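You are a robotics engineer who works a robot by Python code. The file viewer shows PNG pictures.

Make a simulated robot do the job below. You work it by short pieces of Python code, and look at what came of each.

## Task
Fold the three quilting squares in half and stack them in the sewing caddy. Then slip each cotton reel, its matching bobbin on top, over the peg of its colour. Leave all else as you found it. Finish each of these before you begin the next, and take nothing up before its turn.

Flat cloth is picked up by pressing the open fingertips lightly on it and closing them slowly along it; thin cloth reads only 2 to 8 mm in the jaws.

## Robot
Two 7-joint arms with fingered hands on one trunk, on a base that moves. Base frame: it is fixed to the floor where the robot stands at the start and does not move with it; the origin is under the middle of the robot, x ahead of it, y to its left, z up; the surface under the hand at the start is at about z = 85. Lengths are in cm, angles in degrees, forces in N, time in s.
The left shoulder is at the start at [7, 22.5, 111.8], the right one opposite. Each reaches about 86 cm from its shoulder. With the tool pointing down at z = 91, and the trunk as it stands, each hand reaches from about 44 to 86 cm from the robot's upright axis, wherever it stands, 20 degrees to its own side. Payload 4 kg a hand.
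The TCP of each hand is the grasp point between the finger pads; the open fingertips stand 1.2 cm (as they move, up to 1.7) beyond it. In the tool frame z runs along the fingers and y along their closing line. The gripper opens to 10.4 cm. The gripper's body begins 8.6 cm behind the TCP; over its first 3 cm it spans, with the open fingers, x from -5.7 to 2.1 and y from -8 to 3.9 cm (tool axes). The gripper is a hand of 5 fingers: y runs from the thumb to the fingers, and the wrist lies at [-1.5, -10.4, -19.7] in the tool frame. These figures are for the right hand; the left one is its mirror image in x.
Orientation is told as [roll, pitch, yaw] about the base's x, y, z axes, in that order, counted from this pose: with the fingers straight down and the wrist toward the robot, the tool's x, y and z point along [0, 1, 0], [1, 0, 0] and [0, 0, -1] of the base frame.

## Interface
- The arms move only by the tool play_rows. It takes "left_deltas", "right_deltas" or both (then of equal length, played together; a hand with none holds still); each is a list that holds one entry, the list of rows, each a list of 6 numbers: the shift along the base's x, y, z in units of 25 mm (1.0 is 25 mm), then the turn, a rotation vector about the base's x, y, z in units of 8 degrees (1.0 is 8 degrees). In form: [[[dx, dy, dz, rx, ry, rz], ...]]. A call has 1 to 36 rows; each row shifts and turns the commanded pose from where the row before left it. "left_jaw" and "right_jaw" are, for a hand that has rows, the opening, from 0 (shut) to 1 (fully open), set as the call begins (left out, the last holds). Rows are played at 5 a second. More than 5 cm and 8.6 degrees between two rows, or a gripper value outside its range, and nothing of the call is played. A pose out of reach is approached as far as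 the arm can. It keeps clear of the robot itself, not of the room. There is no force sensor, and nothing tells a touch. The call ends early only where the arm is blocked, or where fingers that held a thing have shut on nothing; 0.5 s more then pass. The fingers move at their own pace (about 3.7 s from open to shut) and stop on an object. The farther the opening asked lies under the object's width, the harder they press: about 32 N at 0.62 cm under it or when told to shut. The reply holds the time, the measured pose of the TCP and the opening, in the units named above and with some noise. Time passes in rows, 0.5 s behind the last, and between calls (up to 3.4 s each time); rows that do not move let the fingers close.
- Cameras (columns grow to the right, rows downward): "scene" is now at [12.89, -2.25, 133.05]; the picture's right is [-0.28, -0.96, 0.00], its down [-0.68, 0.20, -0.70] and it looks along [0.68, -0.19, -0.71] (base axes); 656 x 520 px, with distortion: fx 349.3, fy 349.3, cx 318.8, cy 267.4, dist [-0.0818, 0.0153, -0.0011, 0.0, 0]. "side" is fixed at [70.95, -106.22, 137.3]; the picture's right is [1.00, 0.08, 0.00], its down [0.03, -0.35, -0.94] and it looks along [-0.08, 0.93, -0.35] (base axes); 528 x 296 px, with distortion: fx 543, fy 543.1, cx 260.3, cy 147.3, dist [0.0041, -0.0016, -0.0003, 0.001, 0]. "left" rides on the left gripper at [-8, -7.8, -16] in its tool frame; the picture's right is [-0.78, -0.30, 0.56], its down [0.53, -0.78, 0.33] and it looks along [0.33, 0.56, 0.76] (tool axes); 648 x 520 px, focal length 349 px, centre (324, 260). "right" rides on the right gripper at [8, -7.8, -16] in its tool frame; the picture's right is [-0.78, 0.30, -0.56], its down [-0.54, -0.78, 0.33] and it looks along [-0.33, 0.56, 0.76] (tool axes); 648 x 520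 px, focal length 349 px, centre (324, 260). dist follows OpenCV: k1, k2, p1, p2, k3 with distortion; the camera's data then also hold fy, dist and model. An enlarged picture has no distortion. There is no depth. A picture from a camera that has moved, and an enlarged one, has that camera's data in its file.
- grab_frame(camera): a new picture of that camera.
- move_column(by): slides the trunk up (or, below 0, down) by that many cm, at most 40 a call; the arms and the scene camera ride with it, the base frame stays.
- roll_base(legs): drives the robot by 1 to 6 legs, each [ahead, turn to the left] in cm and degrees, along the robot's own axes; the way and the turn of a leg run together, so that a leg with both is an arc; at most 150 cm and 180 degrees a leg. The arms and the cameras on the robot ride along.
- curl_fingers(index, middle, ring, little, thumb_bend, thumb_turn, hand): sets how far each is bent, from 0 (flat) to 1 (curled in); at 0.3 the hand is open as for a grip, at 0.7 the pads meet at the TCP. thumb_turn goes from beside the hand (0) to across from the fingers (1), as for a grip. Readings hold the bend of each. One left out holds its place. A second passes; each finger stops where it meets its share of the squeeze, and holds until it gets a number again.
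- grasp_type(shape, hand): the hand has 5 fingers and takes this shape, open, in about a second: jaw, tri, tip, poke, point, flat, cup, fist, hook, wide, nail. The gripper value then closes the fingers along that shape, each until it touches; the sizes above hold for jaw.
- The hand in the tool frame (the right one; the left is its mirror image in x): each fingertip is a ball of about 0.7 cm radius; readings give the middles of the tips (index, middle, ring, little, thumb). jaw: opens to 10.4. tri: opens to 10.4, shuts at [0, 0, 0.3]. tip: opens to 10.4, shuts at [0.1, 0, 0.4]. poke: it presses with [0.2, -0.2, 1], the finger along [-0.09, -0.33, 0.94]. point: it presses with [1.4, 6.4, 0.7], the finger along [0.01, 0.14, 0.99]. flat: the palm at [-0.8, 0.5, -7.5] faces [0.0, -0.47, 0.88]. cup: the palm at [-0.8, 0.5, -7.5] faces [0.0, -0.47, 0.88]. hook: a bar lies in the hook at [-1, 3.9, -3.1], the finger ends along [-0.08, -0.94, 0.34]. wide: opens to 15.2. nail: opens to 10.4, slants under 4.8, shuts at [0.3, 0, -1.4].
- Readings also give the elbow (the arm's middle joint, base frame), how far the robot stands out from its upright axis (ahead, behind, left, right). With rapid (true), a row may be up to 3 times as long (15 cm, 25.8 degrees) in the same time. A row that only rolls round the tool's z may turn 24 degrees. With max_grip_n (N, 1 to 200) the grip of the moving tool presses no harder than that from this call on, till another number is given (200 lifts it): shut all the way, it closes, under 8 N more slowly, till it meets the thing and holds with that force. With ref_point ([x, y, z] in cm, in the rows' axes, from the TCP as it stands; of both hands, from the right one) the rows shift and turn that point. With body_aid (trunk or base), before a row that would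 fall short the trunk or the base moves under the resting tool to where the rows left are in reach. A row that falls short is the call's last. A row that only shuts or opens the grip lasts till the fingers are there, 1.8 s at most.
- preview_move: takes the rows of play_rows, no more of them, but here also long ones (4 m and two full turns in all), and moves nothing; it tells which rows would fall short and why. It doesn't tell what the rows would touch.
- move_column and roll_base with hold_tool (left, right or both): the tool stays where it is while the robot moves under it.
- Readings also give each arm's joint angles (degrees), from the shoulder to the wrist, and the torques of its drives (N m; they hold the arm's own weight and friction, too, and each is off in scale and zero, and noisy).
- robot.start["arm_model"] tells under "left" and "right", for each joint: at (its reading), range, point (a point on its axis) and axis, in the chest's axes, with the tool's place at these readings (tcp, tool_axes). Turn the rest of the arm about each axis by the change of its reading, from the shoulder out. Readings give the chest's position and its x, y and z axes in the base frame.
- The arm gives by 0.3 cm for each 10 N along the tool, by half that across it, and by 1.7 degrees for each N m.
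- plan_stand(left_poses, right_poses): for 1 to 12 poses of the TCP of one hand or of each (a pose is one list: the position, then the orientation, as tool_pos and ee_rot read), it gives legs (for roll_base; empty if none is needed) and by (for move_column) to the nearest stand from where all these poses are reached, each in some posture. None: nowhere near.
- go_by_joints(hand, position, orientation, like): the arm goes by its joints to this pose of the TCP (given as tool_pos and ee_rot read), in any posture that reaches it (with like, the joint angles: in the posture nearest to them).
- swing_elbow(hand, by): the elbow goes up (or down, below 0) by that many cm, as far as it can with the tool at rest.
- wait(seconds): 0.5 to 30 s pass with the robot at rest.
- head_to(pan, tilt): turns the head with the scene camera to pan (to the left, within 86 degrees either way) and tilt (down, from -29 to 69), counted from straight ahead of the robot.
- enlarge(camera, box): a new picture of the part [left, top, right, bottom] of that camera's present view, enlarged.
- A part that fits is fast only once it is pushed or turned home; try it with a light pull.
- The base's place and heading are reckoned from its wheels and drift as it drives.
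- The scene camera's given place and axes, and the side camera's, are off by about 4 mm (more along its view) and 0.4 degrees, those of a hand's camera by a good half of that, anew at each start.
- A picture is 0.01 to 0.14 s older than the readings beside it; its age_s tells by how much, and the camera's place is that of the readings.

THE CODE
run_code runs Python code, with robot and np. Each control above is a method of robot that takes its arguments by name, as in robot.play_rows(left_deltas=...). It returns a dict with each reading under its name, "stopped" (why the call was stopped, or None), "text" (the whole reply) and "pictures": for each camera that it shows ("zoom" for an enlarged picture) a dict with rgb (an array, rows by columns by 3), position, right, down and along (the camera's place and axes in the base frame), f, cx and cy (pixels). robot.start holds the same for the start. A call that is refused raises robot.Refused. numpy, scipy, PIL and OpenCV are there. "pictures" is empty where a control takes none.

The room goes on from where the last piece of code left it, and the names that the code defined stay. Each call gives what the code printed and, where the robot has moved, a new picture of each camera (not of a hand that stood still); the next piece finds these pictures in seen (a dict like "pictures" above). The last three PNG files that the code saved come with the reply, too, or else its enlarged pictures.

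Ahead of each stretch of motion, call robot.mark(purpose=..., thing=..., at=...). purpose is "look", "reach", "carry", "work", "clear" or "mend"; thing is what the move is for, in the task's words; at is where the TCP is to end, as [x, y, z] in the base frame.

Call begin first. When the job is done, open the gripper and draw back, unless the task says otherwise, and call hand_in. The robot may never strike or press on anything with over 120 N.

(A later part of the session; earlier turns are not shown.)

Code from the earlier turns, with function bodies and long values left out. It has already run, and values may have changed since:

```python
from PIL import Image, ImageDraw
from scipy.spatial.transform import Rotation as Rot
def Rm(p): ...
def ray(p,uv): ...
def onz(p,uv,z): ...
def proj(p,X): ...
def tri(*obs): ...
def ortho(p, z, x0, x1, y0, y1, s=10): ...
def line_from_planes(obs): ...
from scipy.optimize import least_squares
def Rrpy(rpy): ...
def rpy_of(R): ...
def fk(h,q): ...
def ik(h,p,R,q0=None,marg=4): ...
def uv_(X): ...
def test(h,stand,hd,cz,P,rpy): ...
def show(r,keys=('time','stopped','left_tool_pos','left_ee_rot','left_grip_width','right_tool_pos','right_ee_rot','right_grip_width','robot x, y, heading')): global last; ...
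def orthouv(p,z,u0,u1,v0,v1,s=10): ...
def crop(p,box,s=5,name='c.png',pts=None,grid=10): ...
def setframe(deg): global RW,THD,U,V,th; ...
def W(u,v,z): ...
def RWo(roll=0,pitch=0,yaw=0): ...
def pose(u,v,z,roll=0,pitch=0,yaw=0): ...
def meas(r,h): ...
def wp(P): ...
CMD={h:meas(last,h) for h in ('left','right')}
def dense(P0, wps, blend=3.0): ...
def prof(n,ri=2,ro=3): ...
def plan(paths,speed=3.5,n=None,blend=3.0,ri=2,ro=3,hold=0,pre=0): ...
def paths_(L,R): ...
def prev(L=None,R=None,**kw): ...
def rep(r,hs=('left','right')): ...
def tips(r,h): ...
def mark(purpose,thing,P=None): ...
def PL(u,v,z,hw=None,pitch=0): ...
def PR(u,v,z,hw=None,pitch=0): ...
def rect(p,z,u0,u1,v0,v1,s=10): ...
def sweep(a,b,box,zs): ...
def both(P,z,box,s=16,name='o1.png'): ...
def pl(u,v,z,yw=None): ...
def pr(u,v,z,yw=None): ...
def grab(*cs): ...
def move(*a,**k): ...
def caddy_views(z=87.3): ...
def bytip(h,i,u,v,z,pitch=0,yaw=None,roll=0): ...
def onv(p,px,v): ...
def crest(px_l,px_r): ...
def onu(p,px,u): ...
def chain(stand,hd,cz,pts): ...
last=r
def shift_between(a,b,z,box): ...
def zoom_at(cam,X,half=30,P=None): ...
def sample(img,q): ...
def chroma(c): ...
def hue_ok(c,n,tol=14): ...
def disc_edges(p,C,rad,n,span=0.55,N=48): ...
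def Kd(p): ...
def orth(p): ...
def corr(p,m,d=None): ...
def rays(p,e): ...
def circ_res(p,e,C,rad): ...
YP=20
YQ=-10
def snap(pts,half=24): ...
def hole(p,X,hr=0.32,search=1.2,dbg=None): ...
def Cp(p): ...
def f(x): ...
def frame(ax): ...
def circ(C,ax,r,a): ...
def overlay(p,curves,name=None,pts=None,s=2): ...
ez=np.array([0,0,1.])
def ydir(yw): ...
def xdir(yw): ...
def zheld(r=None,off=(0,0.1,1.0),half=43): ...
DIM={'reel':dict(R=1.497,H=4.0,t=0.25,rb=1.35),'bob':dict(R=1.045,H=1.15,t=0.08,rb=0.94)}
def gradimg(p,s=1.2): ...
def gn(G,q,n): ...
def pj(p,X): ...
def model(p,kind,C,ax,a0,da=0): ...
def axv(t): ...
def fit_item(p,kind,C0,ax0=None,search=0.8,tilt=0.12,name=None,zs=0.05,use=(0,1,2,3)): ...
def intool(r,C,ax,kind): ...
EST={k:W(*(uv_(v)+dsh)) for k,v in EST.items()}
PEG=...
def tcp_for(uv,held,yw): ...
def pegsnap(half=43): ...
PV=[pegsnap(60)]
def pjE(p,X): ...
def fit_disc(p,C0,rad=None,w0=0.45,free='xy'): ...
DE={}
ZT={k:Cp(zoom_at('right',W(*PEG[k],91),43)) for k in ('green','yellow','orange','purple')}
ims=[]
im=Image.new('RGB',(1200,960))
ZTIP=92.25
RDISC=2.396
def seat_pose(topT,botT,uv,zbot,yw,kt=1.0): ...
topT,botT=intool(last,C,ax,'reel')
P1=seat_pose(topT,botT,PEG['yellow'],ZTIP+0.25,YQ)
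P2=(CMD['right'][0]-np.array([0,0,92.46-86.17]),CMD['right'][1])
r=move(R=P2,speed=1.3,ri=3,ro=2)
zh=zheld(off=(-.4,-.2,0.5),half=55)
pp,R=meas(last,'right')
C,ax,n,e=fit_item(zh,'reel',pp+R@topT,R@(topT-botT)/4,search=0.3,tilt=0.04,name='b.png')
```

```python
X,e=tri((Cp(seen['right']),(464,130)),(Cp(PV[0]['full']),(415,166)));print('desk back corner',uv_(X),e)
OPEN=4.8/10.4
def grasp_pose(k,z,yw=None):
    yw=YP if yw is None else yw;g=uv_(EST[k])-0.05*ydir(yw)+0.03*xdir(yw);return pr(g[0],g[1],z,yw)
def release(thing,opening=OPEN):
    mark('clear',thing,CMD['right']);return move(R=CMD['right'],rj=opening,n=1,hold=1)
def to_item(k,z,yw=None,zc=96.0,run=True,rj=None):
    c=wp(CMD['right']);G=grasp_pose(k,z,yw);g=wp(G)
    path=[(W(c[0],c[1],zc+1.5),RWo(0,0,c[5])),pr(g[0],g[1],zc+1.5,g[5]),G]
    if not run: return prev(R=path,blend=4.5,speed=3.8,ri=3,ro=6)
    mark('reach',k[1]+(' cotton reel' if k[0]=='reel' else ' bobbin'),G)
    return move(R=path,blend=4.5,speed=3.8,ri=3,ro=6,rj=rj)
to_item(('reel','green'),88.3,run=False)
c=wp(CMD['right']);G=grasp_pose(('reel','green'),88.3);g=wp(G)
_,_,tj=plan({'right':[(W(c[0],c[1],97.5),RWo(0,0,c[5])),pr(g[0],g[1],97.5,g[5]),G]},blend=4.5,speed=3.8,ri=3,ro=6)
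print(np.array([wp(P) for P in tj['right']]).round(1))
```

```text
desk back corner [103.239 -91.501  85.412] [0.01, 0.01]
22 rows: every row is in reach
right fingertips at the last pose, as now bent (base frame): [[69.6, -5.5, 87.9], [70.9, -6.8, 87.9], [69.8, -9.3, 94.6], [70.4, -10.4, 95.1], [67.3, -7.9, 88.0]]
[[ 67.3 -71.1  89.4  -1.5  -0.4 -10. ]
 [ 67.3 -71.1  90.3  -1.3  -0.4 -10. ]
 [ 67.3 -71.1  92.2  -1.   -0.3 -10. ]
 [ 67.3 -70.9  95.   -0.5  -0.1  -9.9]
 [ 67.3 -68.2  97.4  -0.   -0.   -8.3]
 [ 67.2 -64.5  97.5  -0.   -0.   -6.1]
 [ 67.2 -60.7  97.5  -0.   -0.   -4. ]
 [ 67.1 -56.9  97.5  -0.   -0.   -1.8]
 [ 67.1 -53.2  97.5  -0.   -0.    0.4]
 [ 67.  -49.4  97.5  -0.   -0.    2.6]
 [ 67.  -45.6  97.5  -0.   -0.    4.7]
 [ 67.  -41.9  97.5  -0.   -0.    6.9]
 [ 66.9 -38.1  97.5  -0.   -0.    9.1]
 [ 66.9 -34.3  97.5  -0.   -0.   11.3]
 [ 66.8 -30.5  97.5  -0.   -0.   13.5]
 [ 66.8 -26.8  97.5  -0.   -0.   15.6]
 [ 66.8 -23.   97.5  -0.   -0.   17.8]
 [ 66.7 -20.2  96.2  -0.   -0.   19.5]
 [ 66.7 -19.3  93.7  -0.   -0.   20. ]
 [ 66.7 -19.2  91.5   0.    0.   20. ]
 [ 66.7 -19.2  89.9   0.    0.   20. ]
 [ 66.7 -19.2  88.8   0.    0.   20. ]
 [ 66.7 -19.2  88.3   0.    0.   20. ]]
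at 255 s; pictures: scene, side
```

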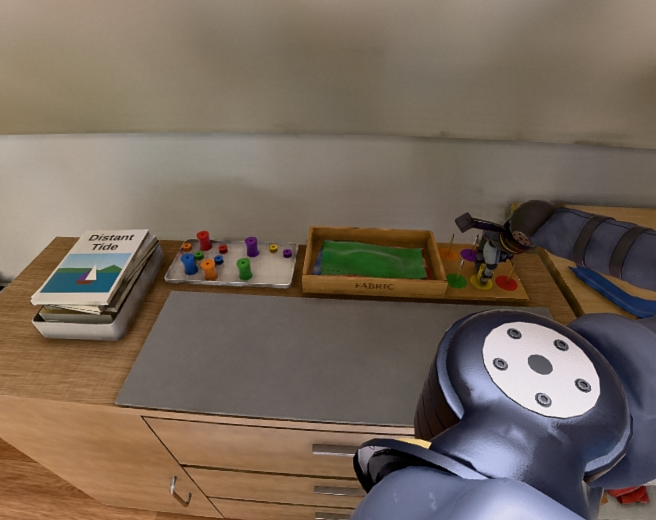

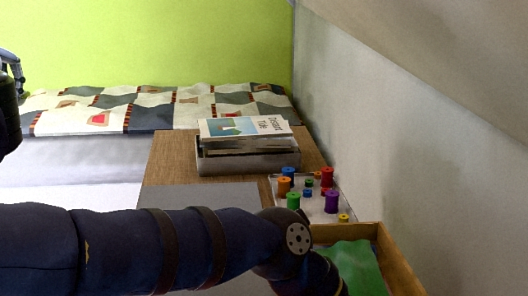

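```python
r=release('yellow cotton reel');print(r['right_fingertips'])
r=to_item(('reel','green'),88.3)
z0=zheld();C,ax,n,e=fit_item(z0,'reel',EST[('reel','green')],tilt=0.02,name='b.png');print(uv_(C),uv_(C-EST[('reel','green')]),np.degrees(uv_(ax)[:2]),n,e,intool(last,C,ax,'reel'),r['right_fingertips'])
Image.fromarray(zoom_at('scene',W(71,-71,88),43)['rgb']).save('z.png')
```

```text
t 257.3 stopped None
  right at [ 67.274 -71.133  89.38   -1.4    -0.5   -10.   ] err [-0.015 -0.027  0.001] w 4.75 q [  89.  135. -105.  108.   54.  -49.   54.]
[[0.83, 3.09, 0.44], [-0.9, 3.09, 0.42], [-2.51, -0.72, -5.63], [-3.68, -0.83, -6.07], [-0.03, -3.26, 0.3]]
t 262.1 stopped None
  right at [ 66.733 -19.243  88.3     0.      0.     20.   ] err [0.017 0.001 0.   ] w 4.75 q [ 75.  65. -87.  96.  46. -69.  78.]
[ 66.809 -19.248  89.065] [ 0.036  0.006 -0.066] [ 0.049 -0.027] 150 0.45 (array([-0.031,  0.07 , -0.765]), array([-0.028,  0.067,  3.235])) [[0.83, 3.09, 0.44], [-0.9, 3.09, 0.42], [-2.51, -0.72, -5.63], [-3.68, -0.83, -6.07], [-0.03, -3.26, 0.3]]
at 262 s; pictures: scene, right, side, b.png, z.png
```

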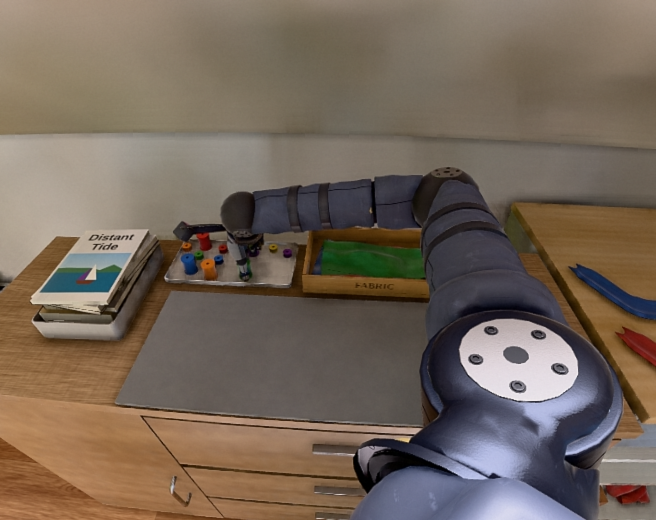

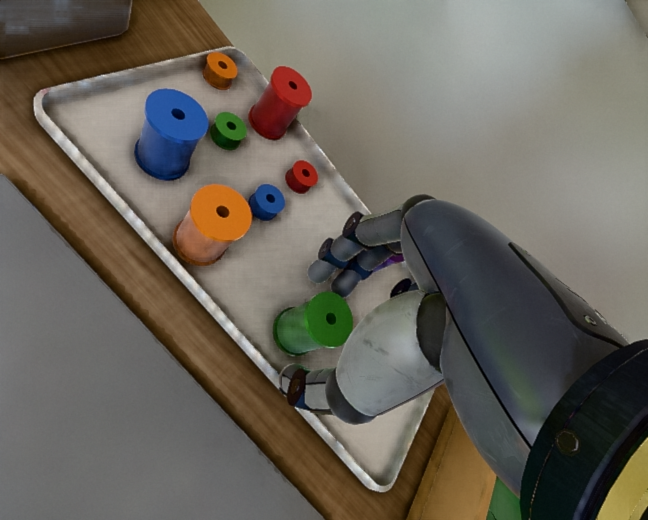

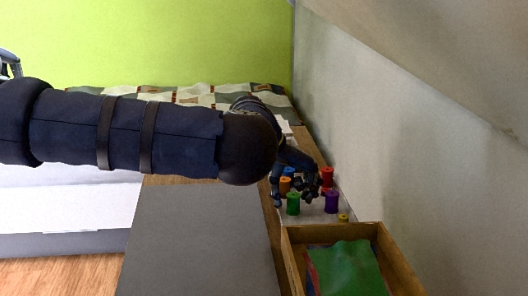

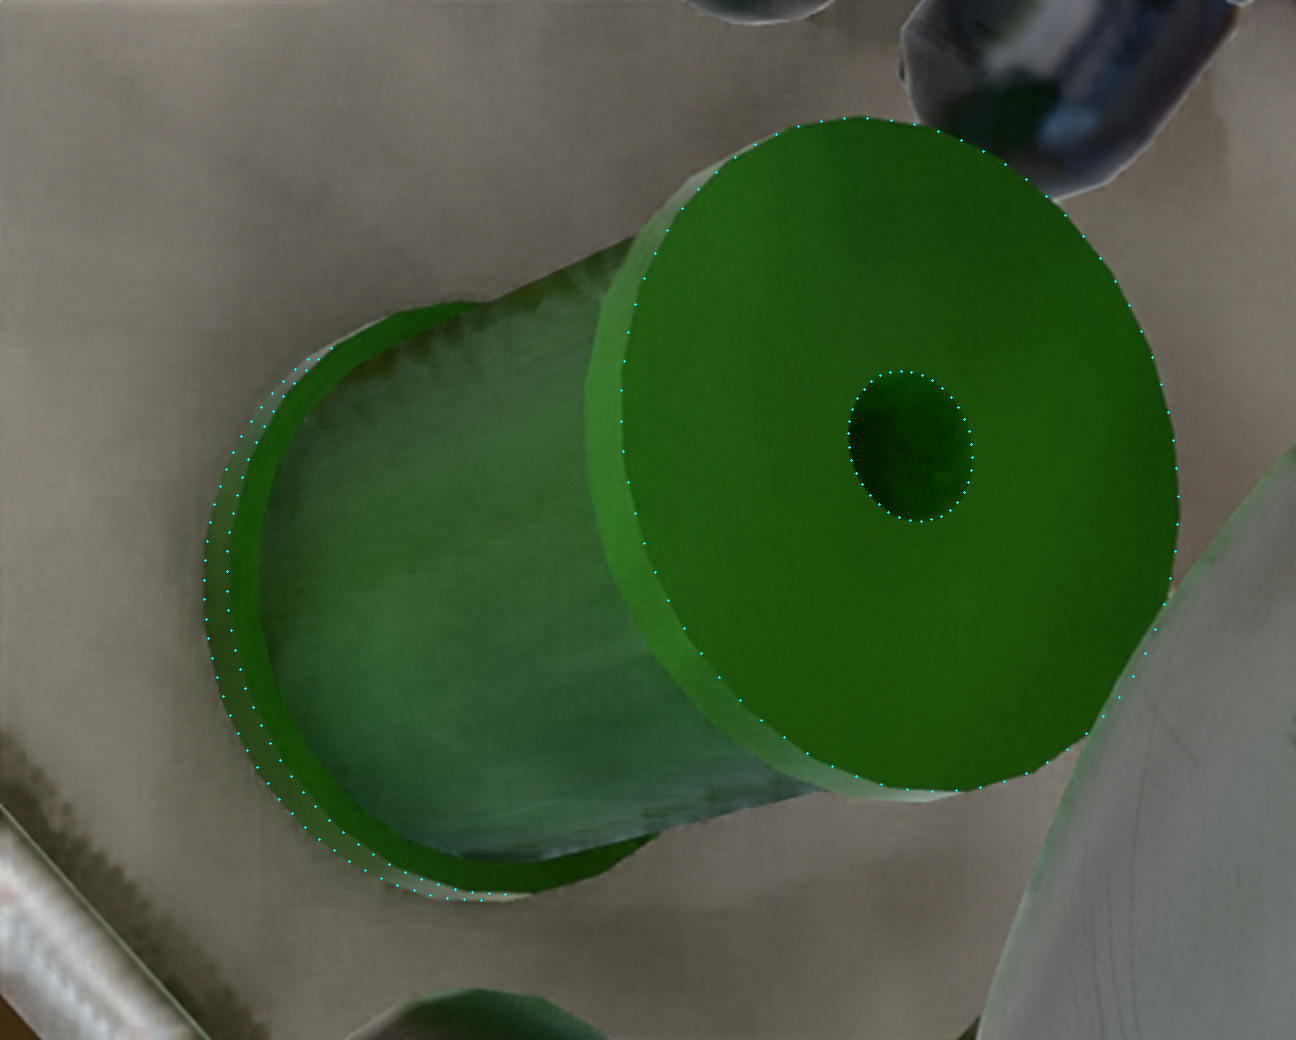

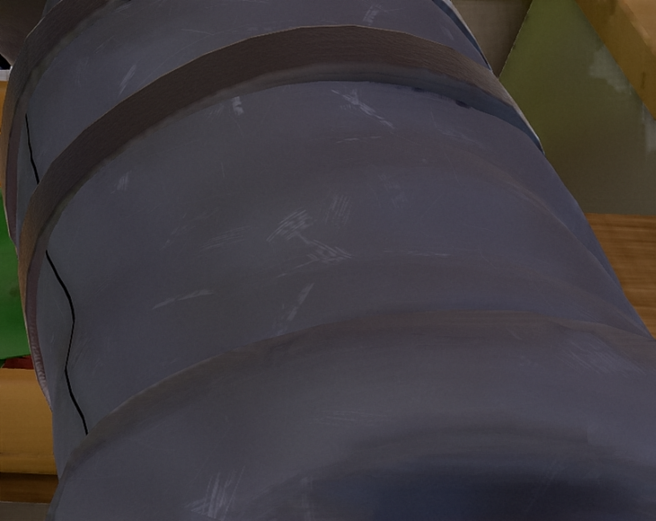

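```python
HELD={}
def nm(k): return k[1]+(' cotton reel' if k[0]=='reel' else ' bobbin')
def measure_held(k,C0=None,ax0=None,search=0.6,tilt=0.1,name='b.png',zs=0.05):
    pp,R=meas(last,'right');H=DIM[k[0]]['H']
    if C0 is None: C0=pp+R@HELD['top'];ax0=R@(HELD['top']-HELD['bot'])/H
    z=Cp(zoom_at('right',C0-0.45*H*ez,44));C,ax,n,e=fit_item(z,k[0],C0,ax0,search=search,tilt=tilt,name=name,zs=zs)
    HELD['top'],HELD['bot']=intool(last,C,ax,k[0]);HELD['z']=z
    print(' held',nm(k),'top',uv_(C),'bottom',uv_(C-H*ax),'tilt',np.degrees(uv_(ax)[:2]).round(2),'inl',n,e,'tool',HELD['top'],HELD['bot']);return C,ax,n
def grip(k,force=6):
    r=move(R=CMD['right'],rj=0,grip=force,n=1,hold=2);print(r['right_fingertips']);return measure_held(k,EST[k],name='a.png')
def carry(k,yq=None,run=True,zb=95.0):
    yq=YQ if yq is None else yq;c=wp(CMD['right']);Hh=seat_pose(HELD['top'],HELD['bot'],PEG[k[1]],ZTIP+0.9,yq);up=seat_pose(HELD['top'],HELD['bot'],PEG[k[1]],zb+1,yq)
    path=[pr(c[0],c[1],up[0][2],c[5]),up,Hh]
    if not run: return prev(R=path,blend=5,speed=3.8,ri=3,ro=6)
    mark('carry',nm(k),seat_pose(HELD['top'],HELD['bot'],PEG[k[1]],86.17 if k[0]=='reel' else 90.17,yq));HELD['yq']=yq
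    r=move(R=path,blend=5,speed=3.8,ri=3,ro=6);print(r['right_fingertips']);return r
def discs(names,w0=0.25):
    out={}
    for n in names:
        p=Cp(zoom_at('right',W(*PEG[n],86.5),62));x,E=fit_disc(p,W(*PEG[n],86.1),w0=w0);out[n]=uv_(x[:3])[:2];print(' disc',n,len(E),out[n],out[n]-PEG[n])
    return out
k=('reel','green');C,ax,n=grip(k)
if n>90 and abs(ax[2])>0.997:
    carry(k);measure_held(k);D=discs(['green','orange'])
```

```text
t 264.2 stopped None
  right at [ 66.733 -19.243  88.28    0.      0.     20.   ] err [ 0.017  0.001 -0.02 ] w 2.08 q [ 75.  65. -87.  96.  46. -69.  78.]
[[0.94, 1.71, 0.37], [-0.85, 1.81, 0.42], [-2.47, -0.67, -6.28], [-3.64, -0.82, -6.77], [0.04, -2.01, 0.28]]
 held green cotton reel top [ 66.79  -19.295  89.102] bottom [ 66.773 -19.402  85.103] tilt [0.24 1.53] inl 128 0.45 tool [-0.069  0.036 -0.822] [-0.163 -0.016  3.177]
t 268.7 stopped None
  right at [ 66.981 -65.863  96.33    1.3    -0.8    -9.9  ] err [-0.025 -0.039  0.001] w 2.05 q [ 87. 134. -92. 115.  60. -60.  56.]
[[0.79, 1.51, 0.47], [-0.85, 1.81, 0.42], [-2.49, -0.38, -6.64], [-3.73, -0.47, -7.01], [-0.04, -2.01, 0.24]]
 held green cotton reel top [ 66.993 -66.013  97.171] bottom [ 66.997 -66.026  93.171] tilt [-0.06  0.18] inl 125 0.4 tool [-0.126  0.049 -0.843] [-0.229 -0.     3.155]
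 disc green 131 [ 67.014 -65.924] [-0.002 -0.008]
 disc orange 140 [ 76.227 -65.952] [-0.003 -0.007]
at 269 s; pictures: scene, right, side, a.png, b.png
```

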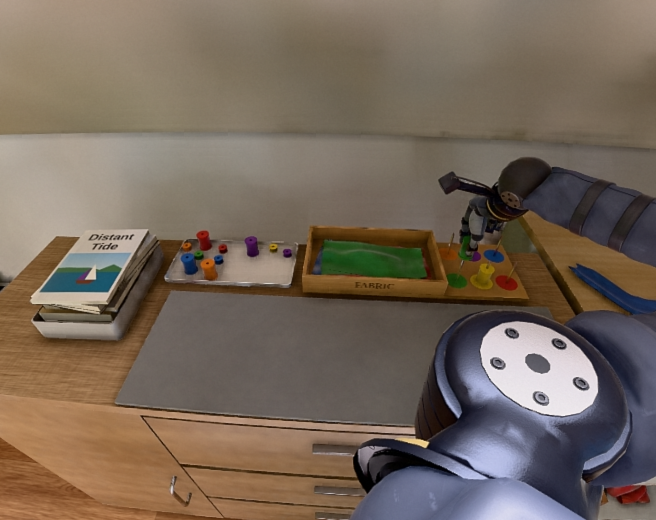

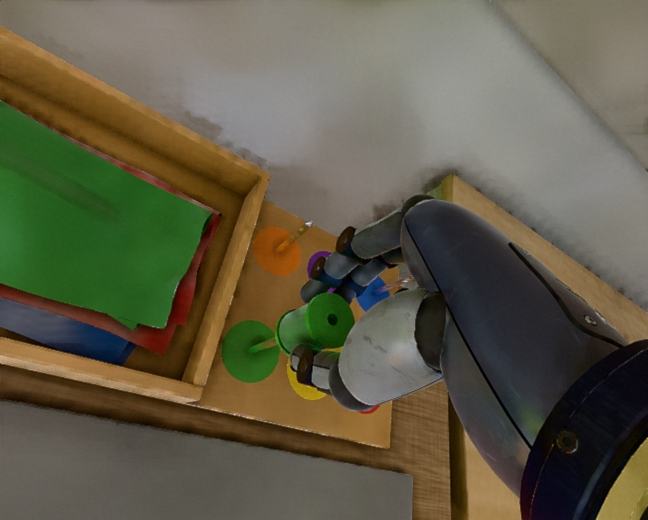

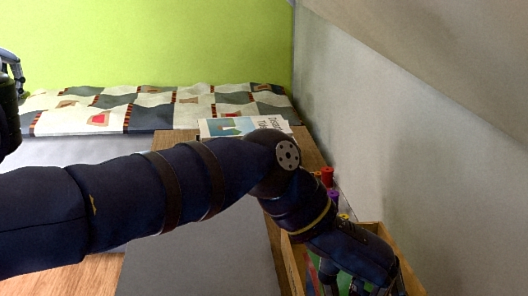

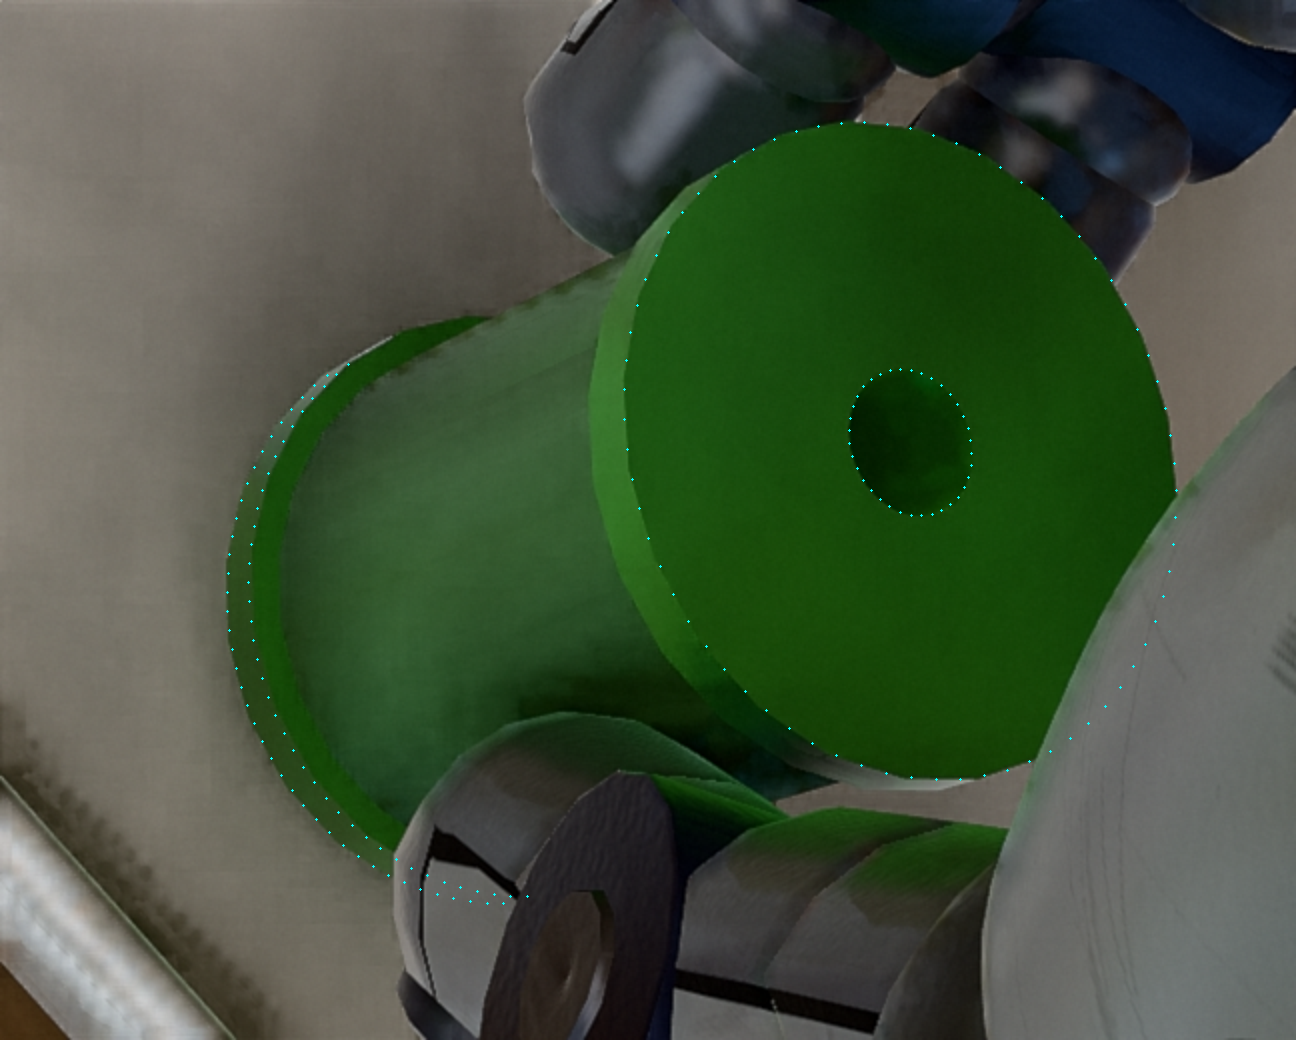

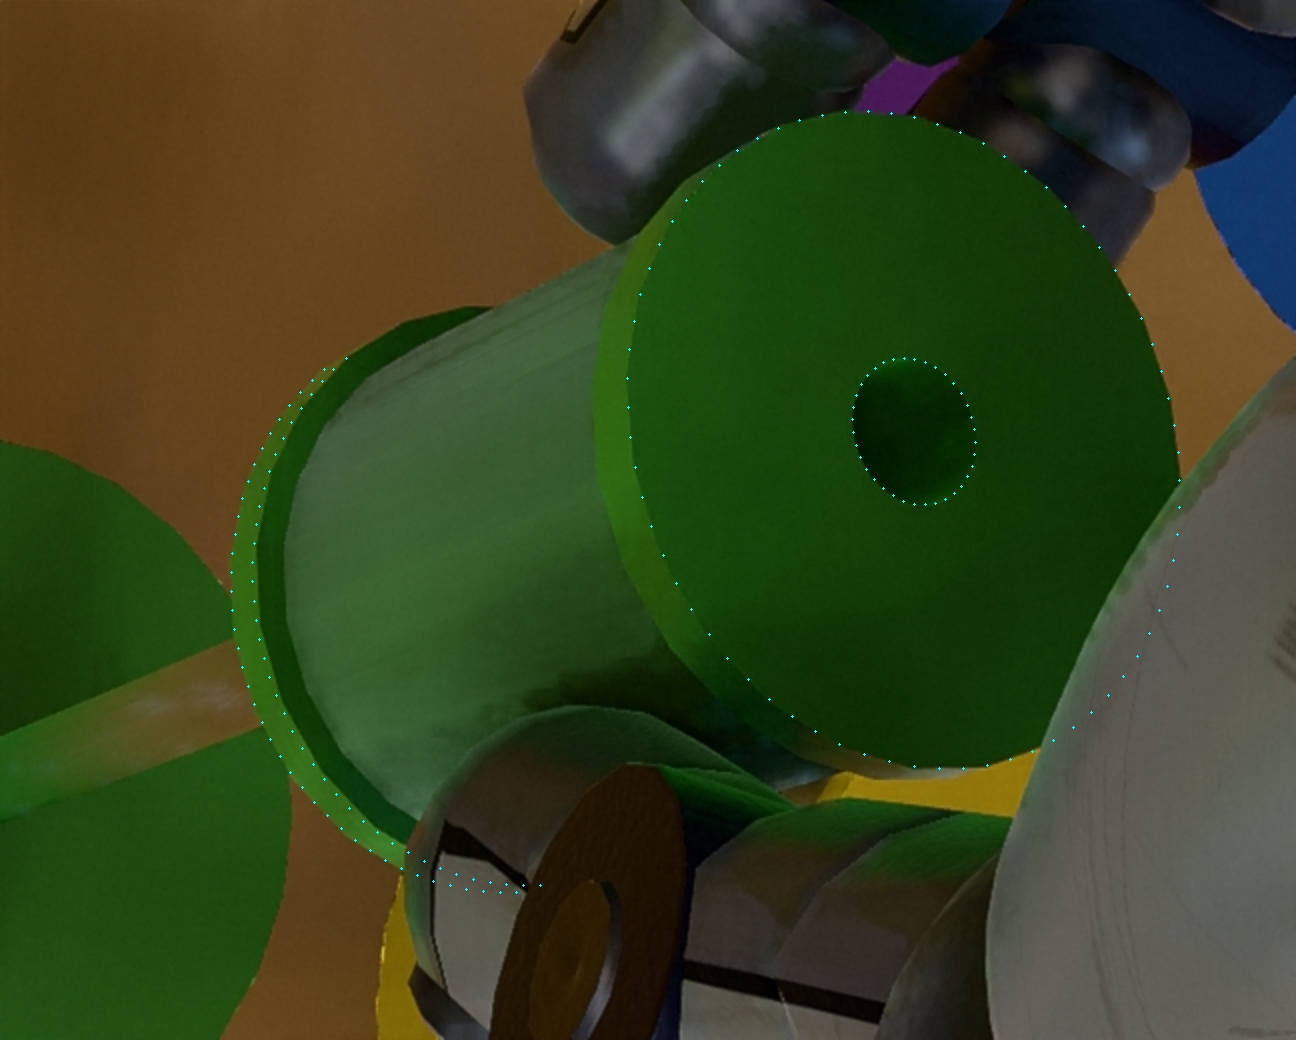

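```python
def seat(k,uv,zend=None,speed=1.3):
    zend=zend or (86.17 if k[0]=='reel' else 90.17);yq=HELD['yq'];e=(meas(last,'right')[0]-CMD['right'][0])*np.array([.5,.5,0])
    P1=seat_pose(HELD['top'],HELD['bot'],uv,ZTIP+0.5,yq);P2=seat_pose(HELD['top'],HELD['bot'],uv,zend,yq)
    r=move(R=[(P1[0]-e,P1[1]),(P2[0]-e,P2[1])],speed=speed,ri=4,ro=2,blend=0.1);print(r['right_fingertips'])
    t=HELD['top'].copy();out=measure_held(k,search=0.4,tilt=0.04);print(' slip in hand',HELD['top']-t);return out
seat(k,D['green'])
```

```text
t 270.7 stopped None
  right at [ 66.934 -65.733  89.33    1.3    -0.8    -9.9  ] err [-0.08   0.019  0.   ] w 2.05 q [  91.  132. -106.  114.   50.  -53.   63.]
[[0.79, 1.51, 0.47], [-0.85, 1.81, 0.42], [-2.49, -0.38, -6.64], [-3.73, -0.47, -7.01], [-0.04, -2.01, 0.24]]
 held green cotton reel top [ 66.951 -65.873  90.16 ] bottom [ 66.946 -65.88   86.16 ] tilt [0.08 0.1 ] inl 116 0.57 tool [-0.117  0.053 -0.832] [-0.215 -0.007  3.167]
 slip in hand [0.01  0.004 0.011]
at 271 s; pictures: scene, right, side, b.png
```

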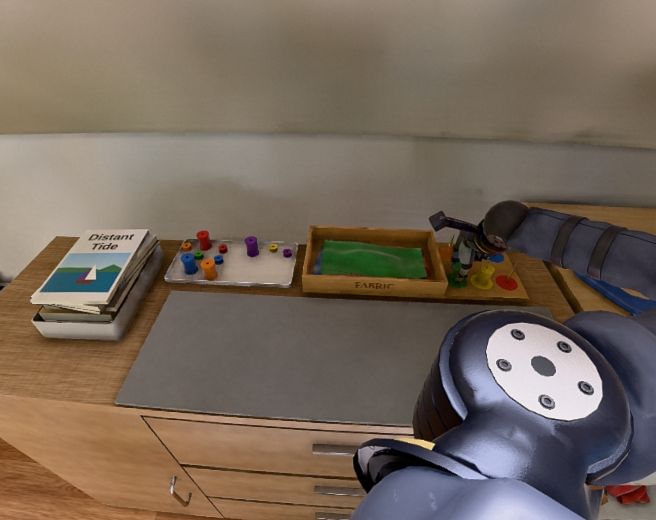

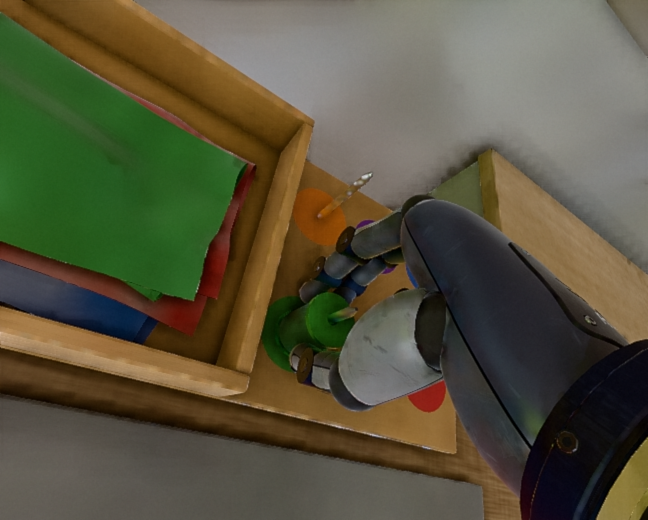

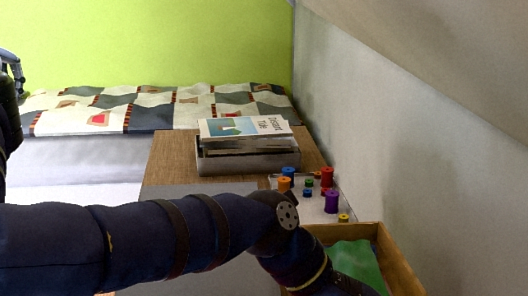

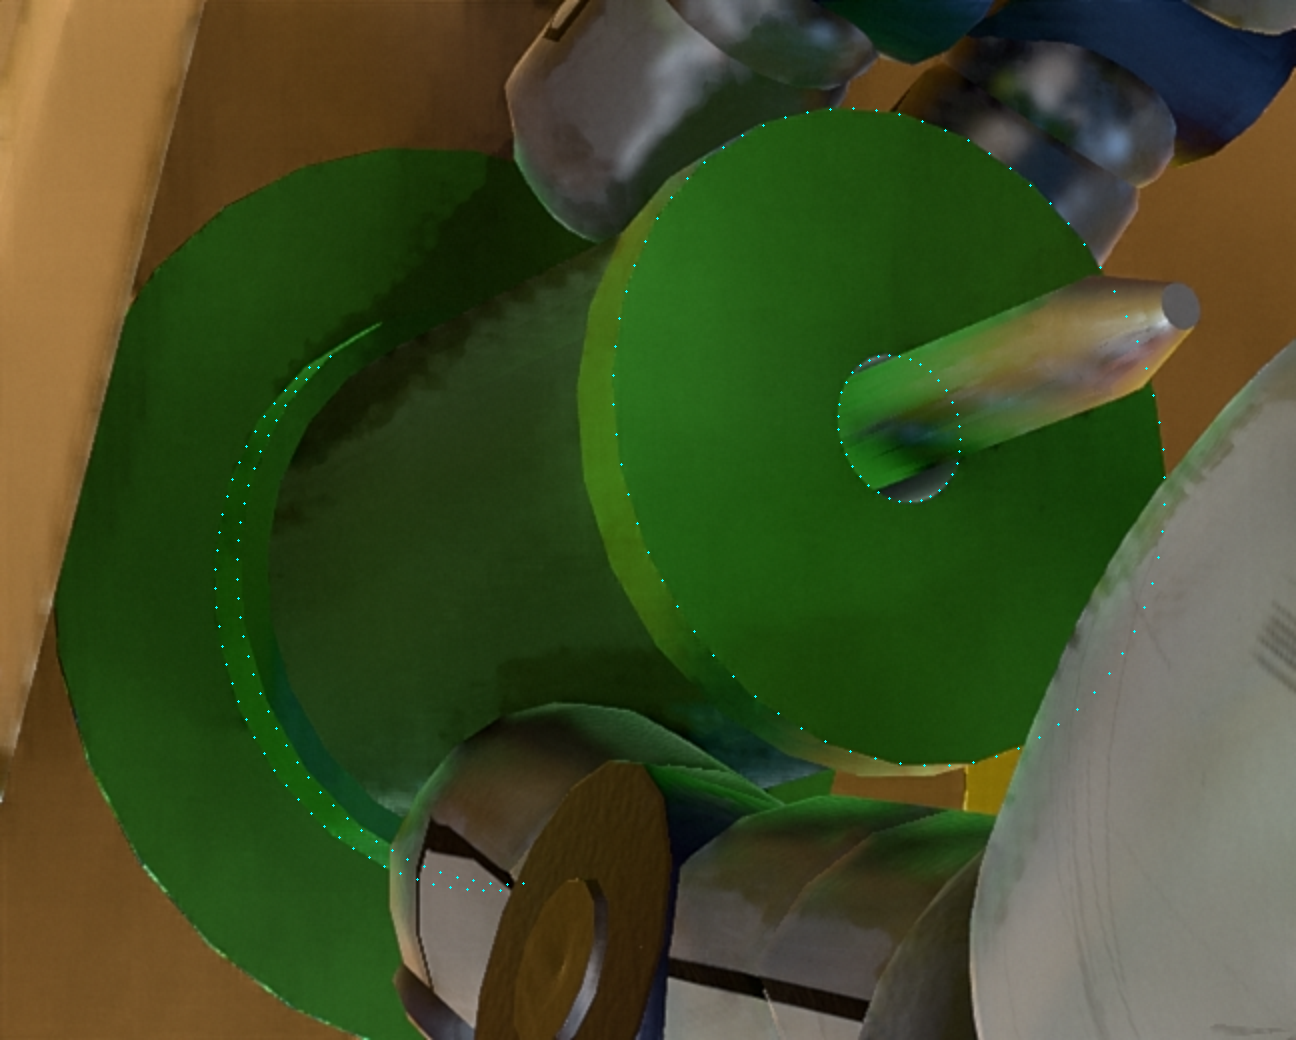

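```python
def check_at(k,name=None):
    z=Cp(zoom_at('right',EST[k]-0.45*DIM[k[0]]['H']*ez,44));C,ax,n,e=fit_item(z,k[0],EST[k],tilt=0.02,name=name);t,_=intool(last,C,ax,k[0])
    print(' before grip',uv_(C),'moved',uv_(C-EST[k]),n,e,'tool',t);ok=n>80 and np.abs(t[:2]).max()<0.35
    if ok: EST[k]=C
    return ok
def fetch(k,prevname,z=88.3,yw=None,yq=None,others=()):
    global D
    release(prevname);r=to_item(k,z,yw)
    if r['stopped'] or not check_at(k): print('CHECK');return
    C,ax,n=grip(k)
    if not(n>80 and abs(ax[2])>0.996): print('CHECK GRIP');return
    t=carry(k,yq,run=False)['text']
    if 'every row is in reach' not in t: return
    carry(k,yq);measure_held(k);D=discs([k[1]]+list(others))
k=('reel','purple');fetch(k,'green cotton reel')
```

```text
t 272.4 stopped None
  right at [ 66.942 -65.744  89.32    1.3    -0.8    -9.9  ] err [-0.072  0.008 -0.01 ] w 4.7 q [  91.  132. -106.  113.   50.  -53.   63.]
t 276.9 stopped None
  right at [ 74.635 -19.229  88.3     0.1    -0.1    20.1  ] err [-0.056  0.02   0.   ] w 4.7 q [ 78.  62. -88.  78.  52. -60.  65.]
 before grip [ 74.79  -19.261  89.052] moved [ 0.042 -0.    -0.053] 155 0.45 tool [-0.082  0.136 -0.752]
t 278.9 stopped None
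  right at [ 74.617 -19.215  88.31    0.1    -0.1    20.1  ] err [-0.074  0.034  0.01 ] w 1.94 q [ 78.  62. -88.  78.  52. -60.  65.]
[[0.87, 1.58, 0.42], [-0.97, 1.69, 0.38], [-2.57, -0.66, -6.15], [-3.53, -0.87, -6.69], [-0.01, -1.94, 0.32]]
 held purple cotton reel top [ 74.602 -19.42   89.078] bottom [ 74.604 -19.414  85.078] tilt [-0.03 -0.09] inl 128 0.38 tool [-0.186 -0.083 -0.769] [-0.188 -0.086  3.231]
22 rows: every row is in reach
right fingertips at the last pose, as now bent (base frame): [[89.3, -55.5, 96.0], [89.5, -57.3, 96.0], [87.0, -58.9, 102.6], [87.1, -60.0, 103.2], [85.8, -56.4, 96.1]]
t 283.6 stopped None
  right at [ 76.242 -71.406  96.43   -0.1    -0.1   -10.1  ] err [-0.088 -0.024  0.049] w 1.78 q [ 90. 123. -92.  89.  68. -57.  39.]
[[1.03, 1.5, 0.5], [-0.97, 1.69, 0.38], [-2.49, -0.48, -6.61], [-3.59, -0.64, -7.02], [0.13, -2.02, 0.24]]
 held purple cotton reel top [ 76.157 -71.511  97.178] bottom [ 76.172 -71.585  93.179] tilt [-0.23  1.05] inl 127 0.4 tool [-0.12  -0.065 -0.748] [-0.182 -0.043  3.251]
 disc purple 137 [ 76.202 -71.553] [-0.014 -0.003]
at 284 s; pictures: scene, right, side, a.png, b.png
```

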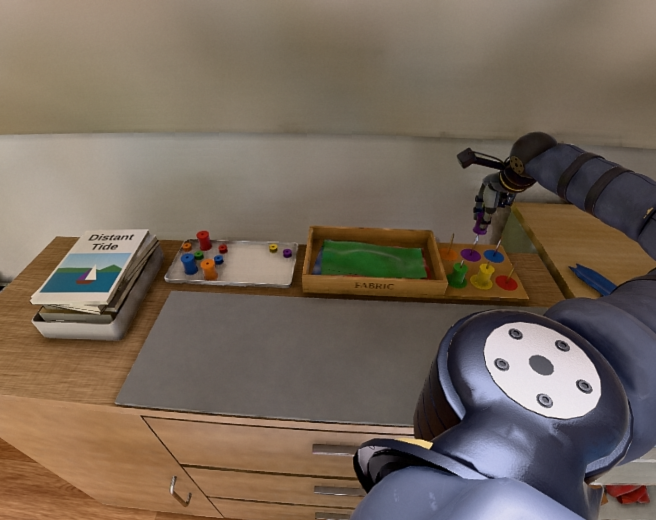

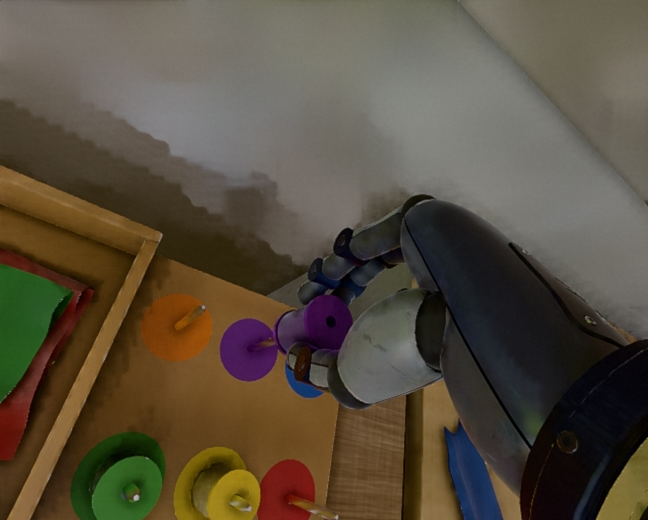

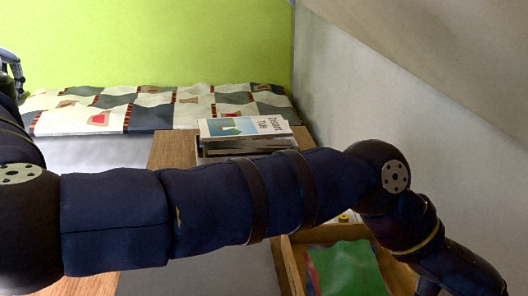

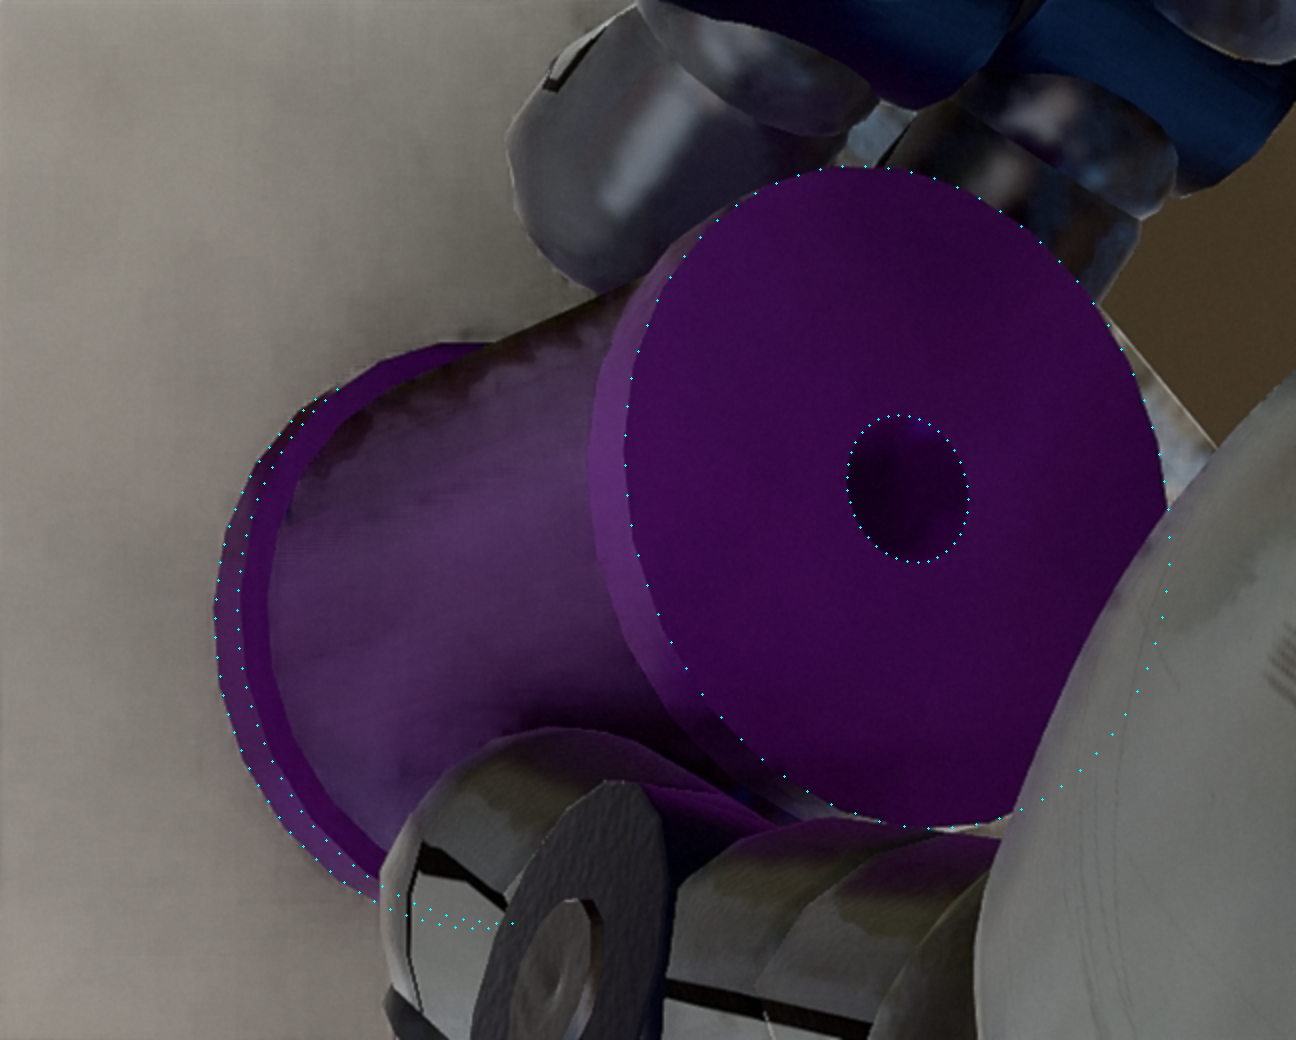

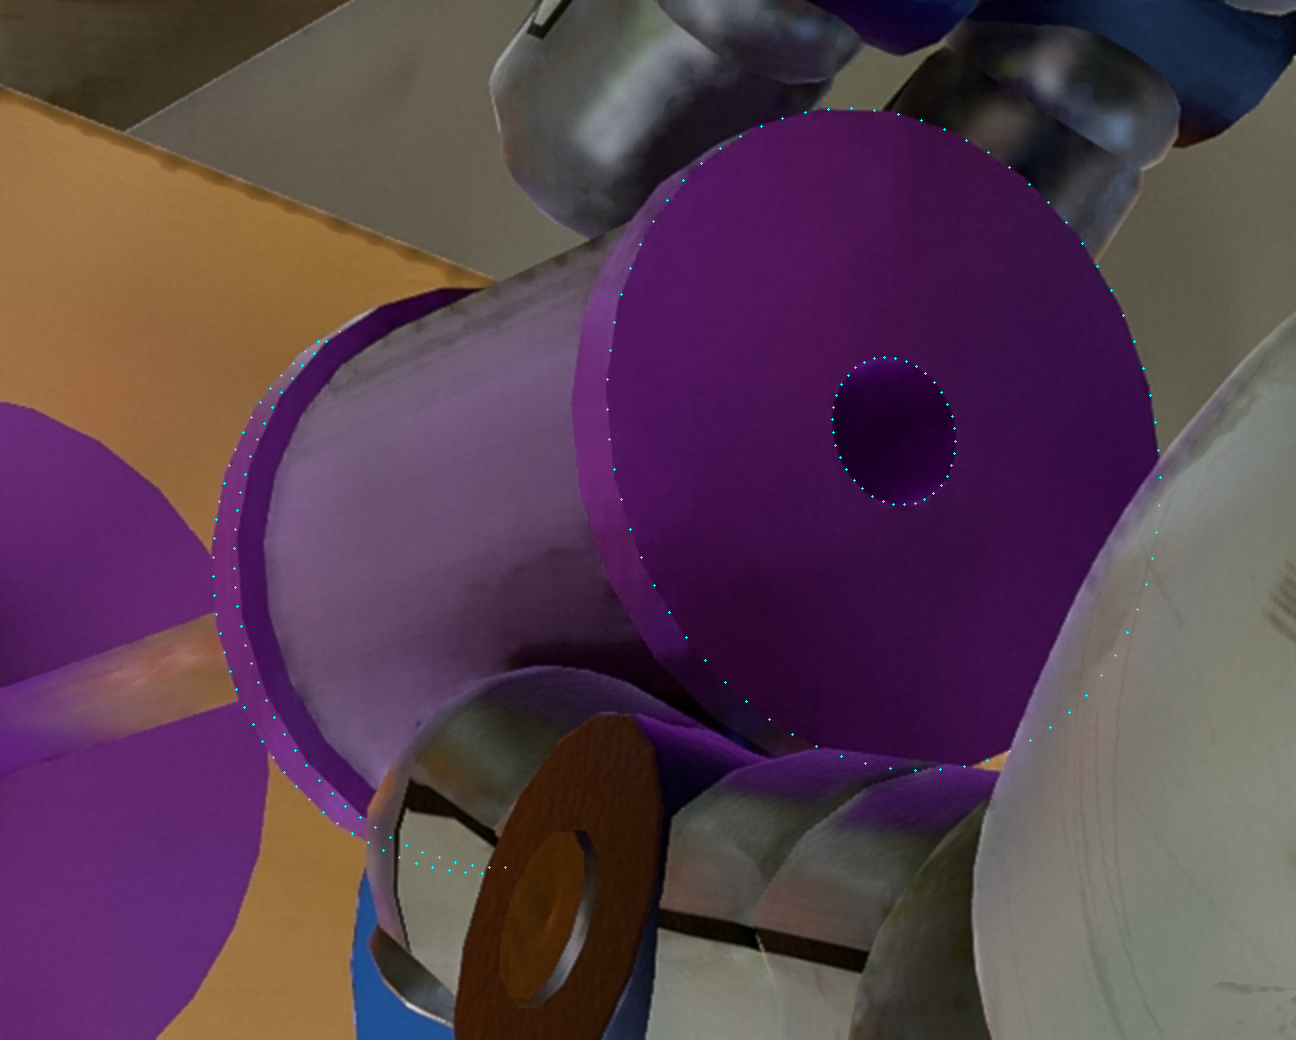

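```python
D2=discs(['red']);seat(k,D['purple'])
```

```text
disc red 78 [ 66.972 -77.127] [ 0.038 -0.018]
t 285.7 stopped None
  right at [ 76.252 -71.408  89.42    0.8     0.2   -10.1  ] err [-0.076  0.014 -0.004] w 1.78 q [  92.  122. -105.   87.   65.  -47.   44.]
[[0.94, 1.52, 0.5], [-0.97, 1.69, 0.38], [-2.49, -0.48, -6.61], [-3.59, -0.64, -7.02], [0.15, -1.97, 0.41]]
 held purple cotton reel top [ 76.165 -71.515  90.167] bottom [ 76.174 -71.525  86.167] tilt [-0.13  0.15] inl 117 0.57 tool [-0.11  -0.069 -0.749] [-0.175 -0.045  3.251]
 slip in hand [ 0.01  -0.005 -0.001]
at 286 s; pictures: scene, right, side, b.png
```

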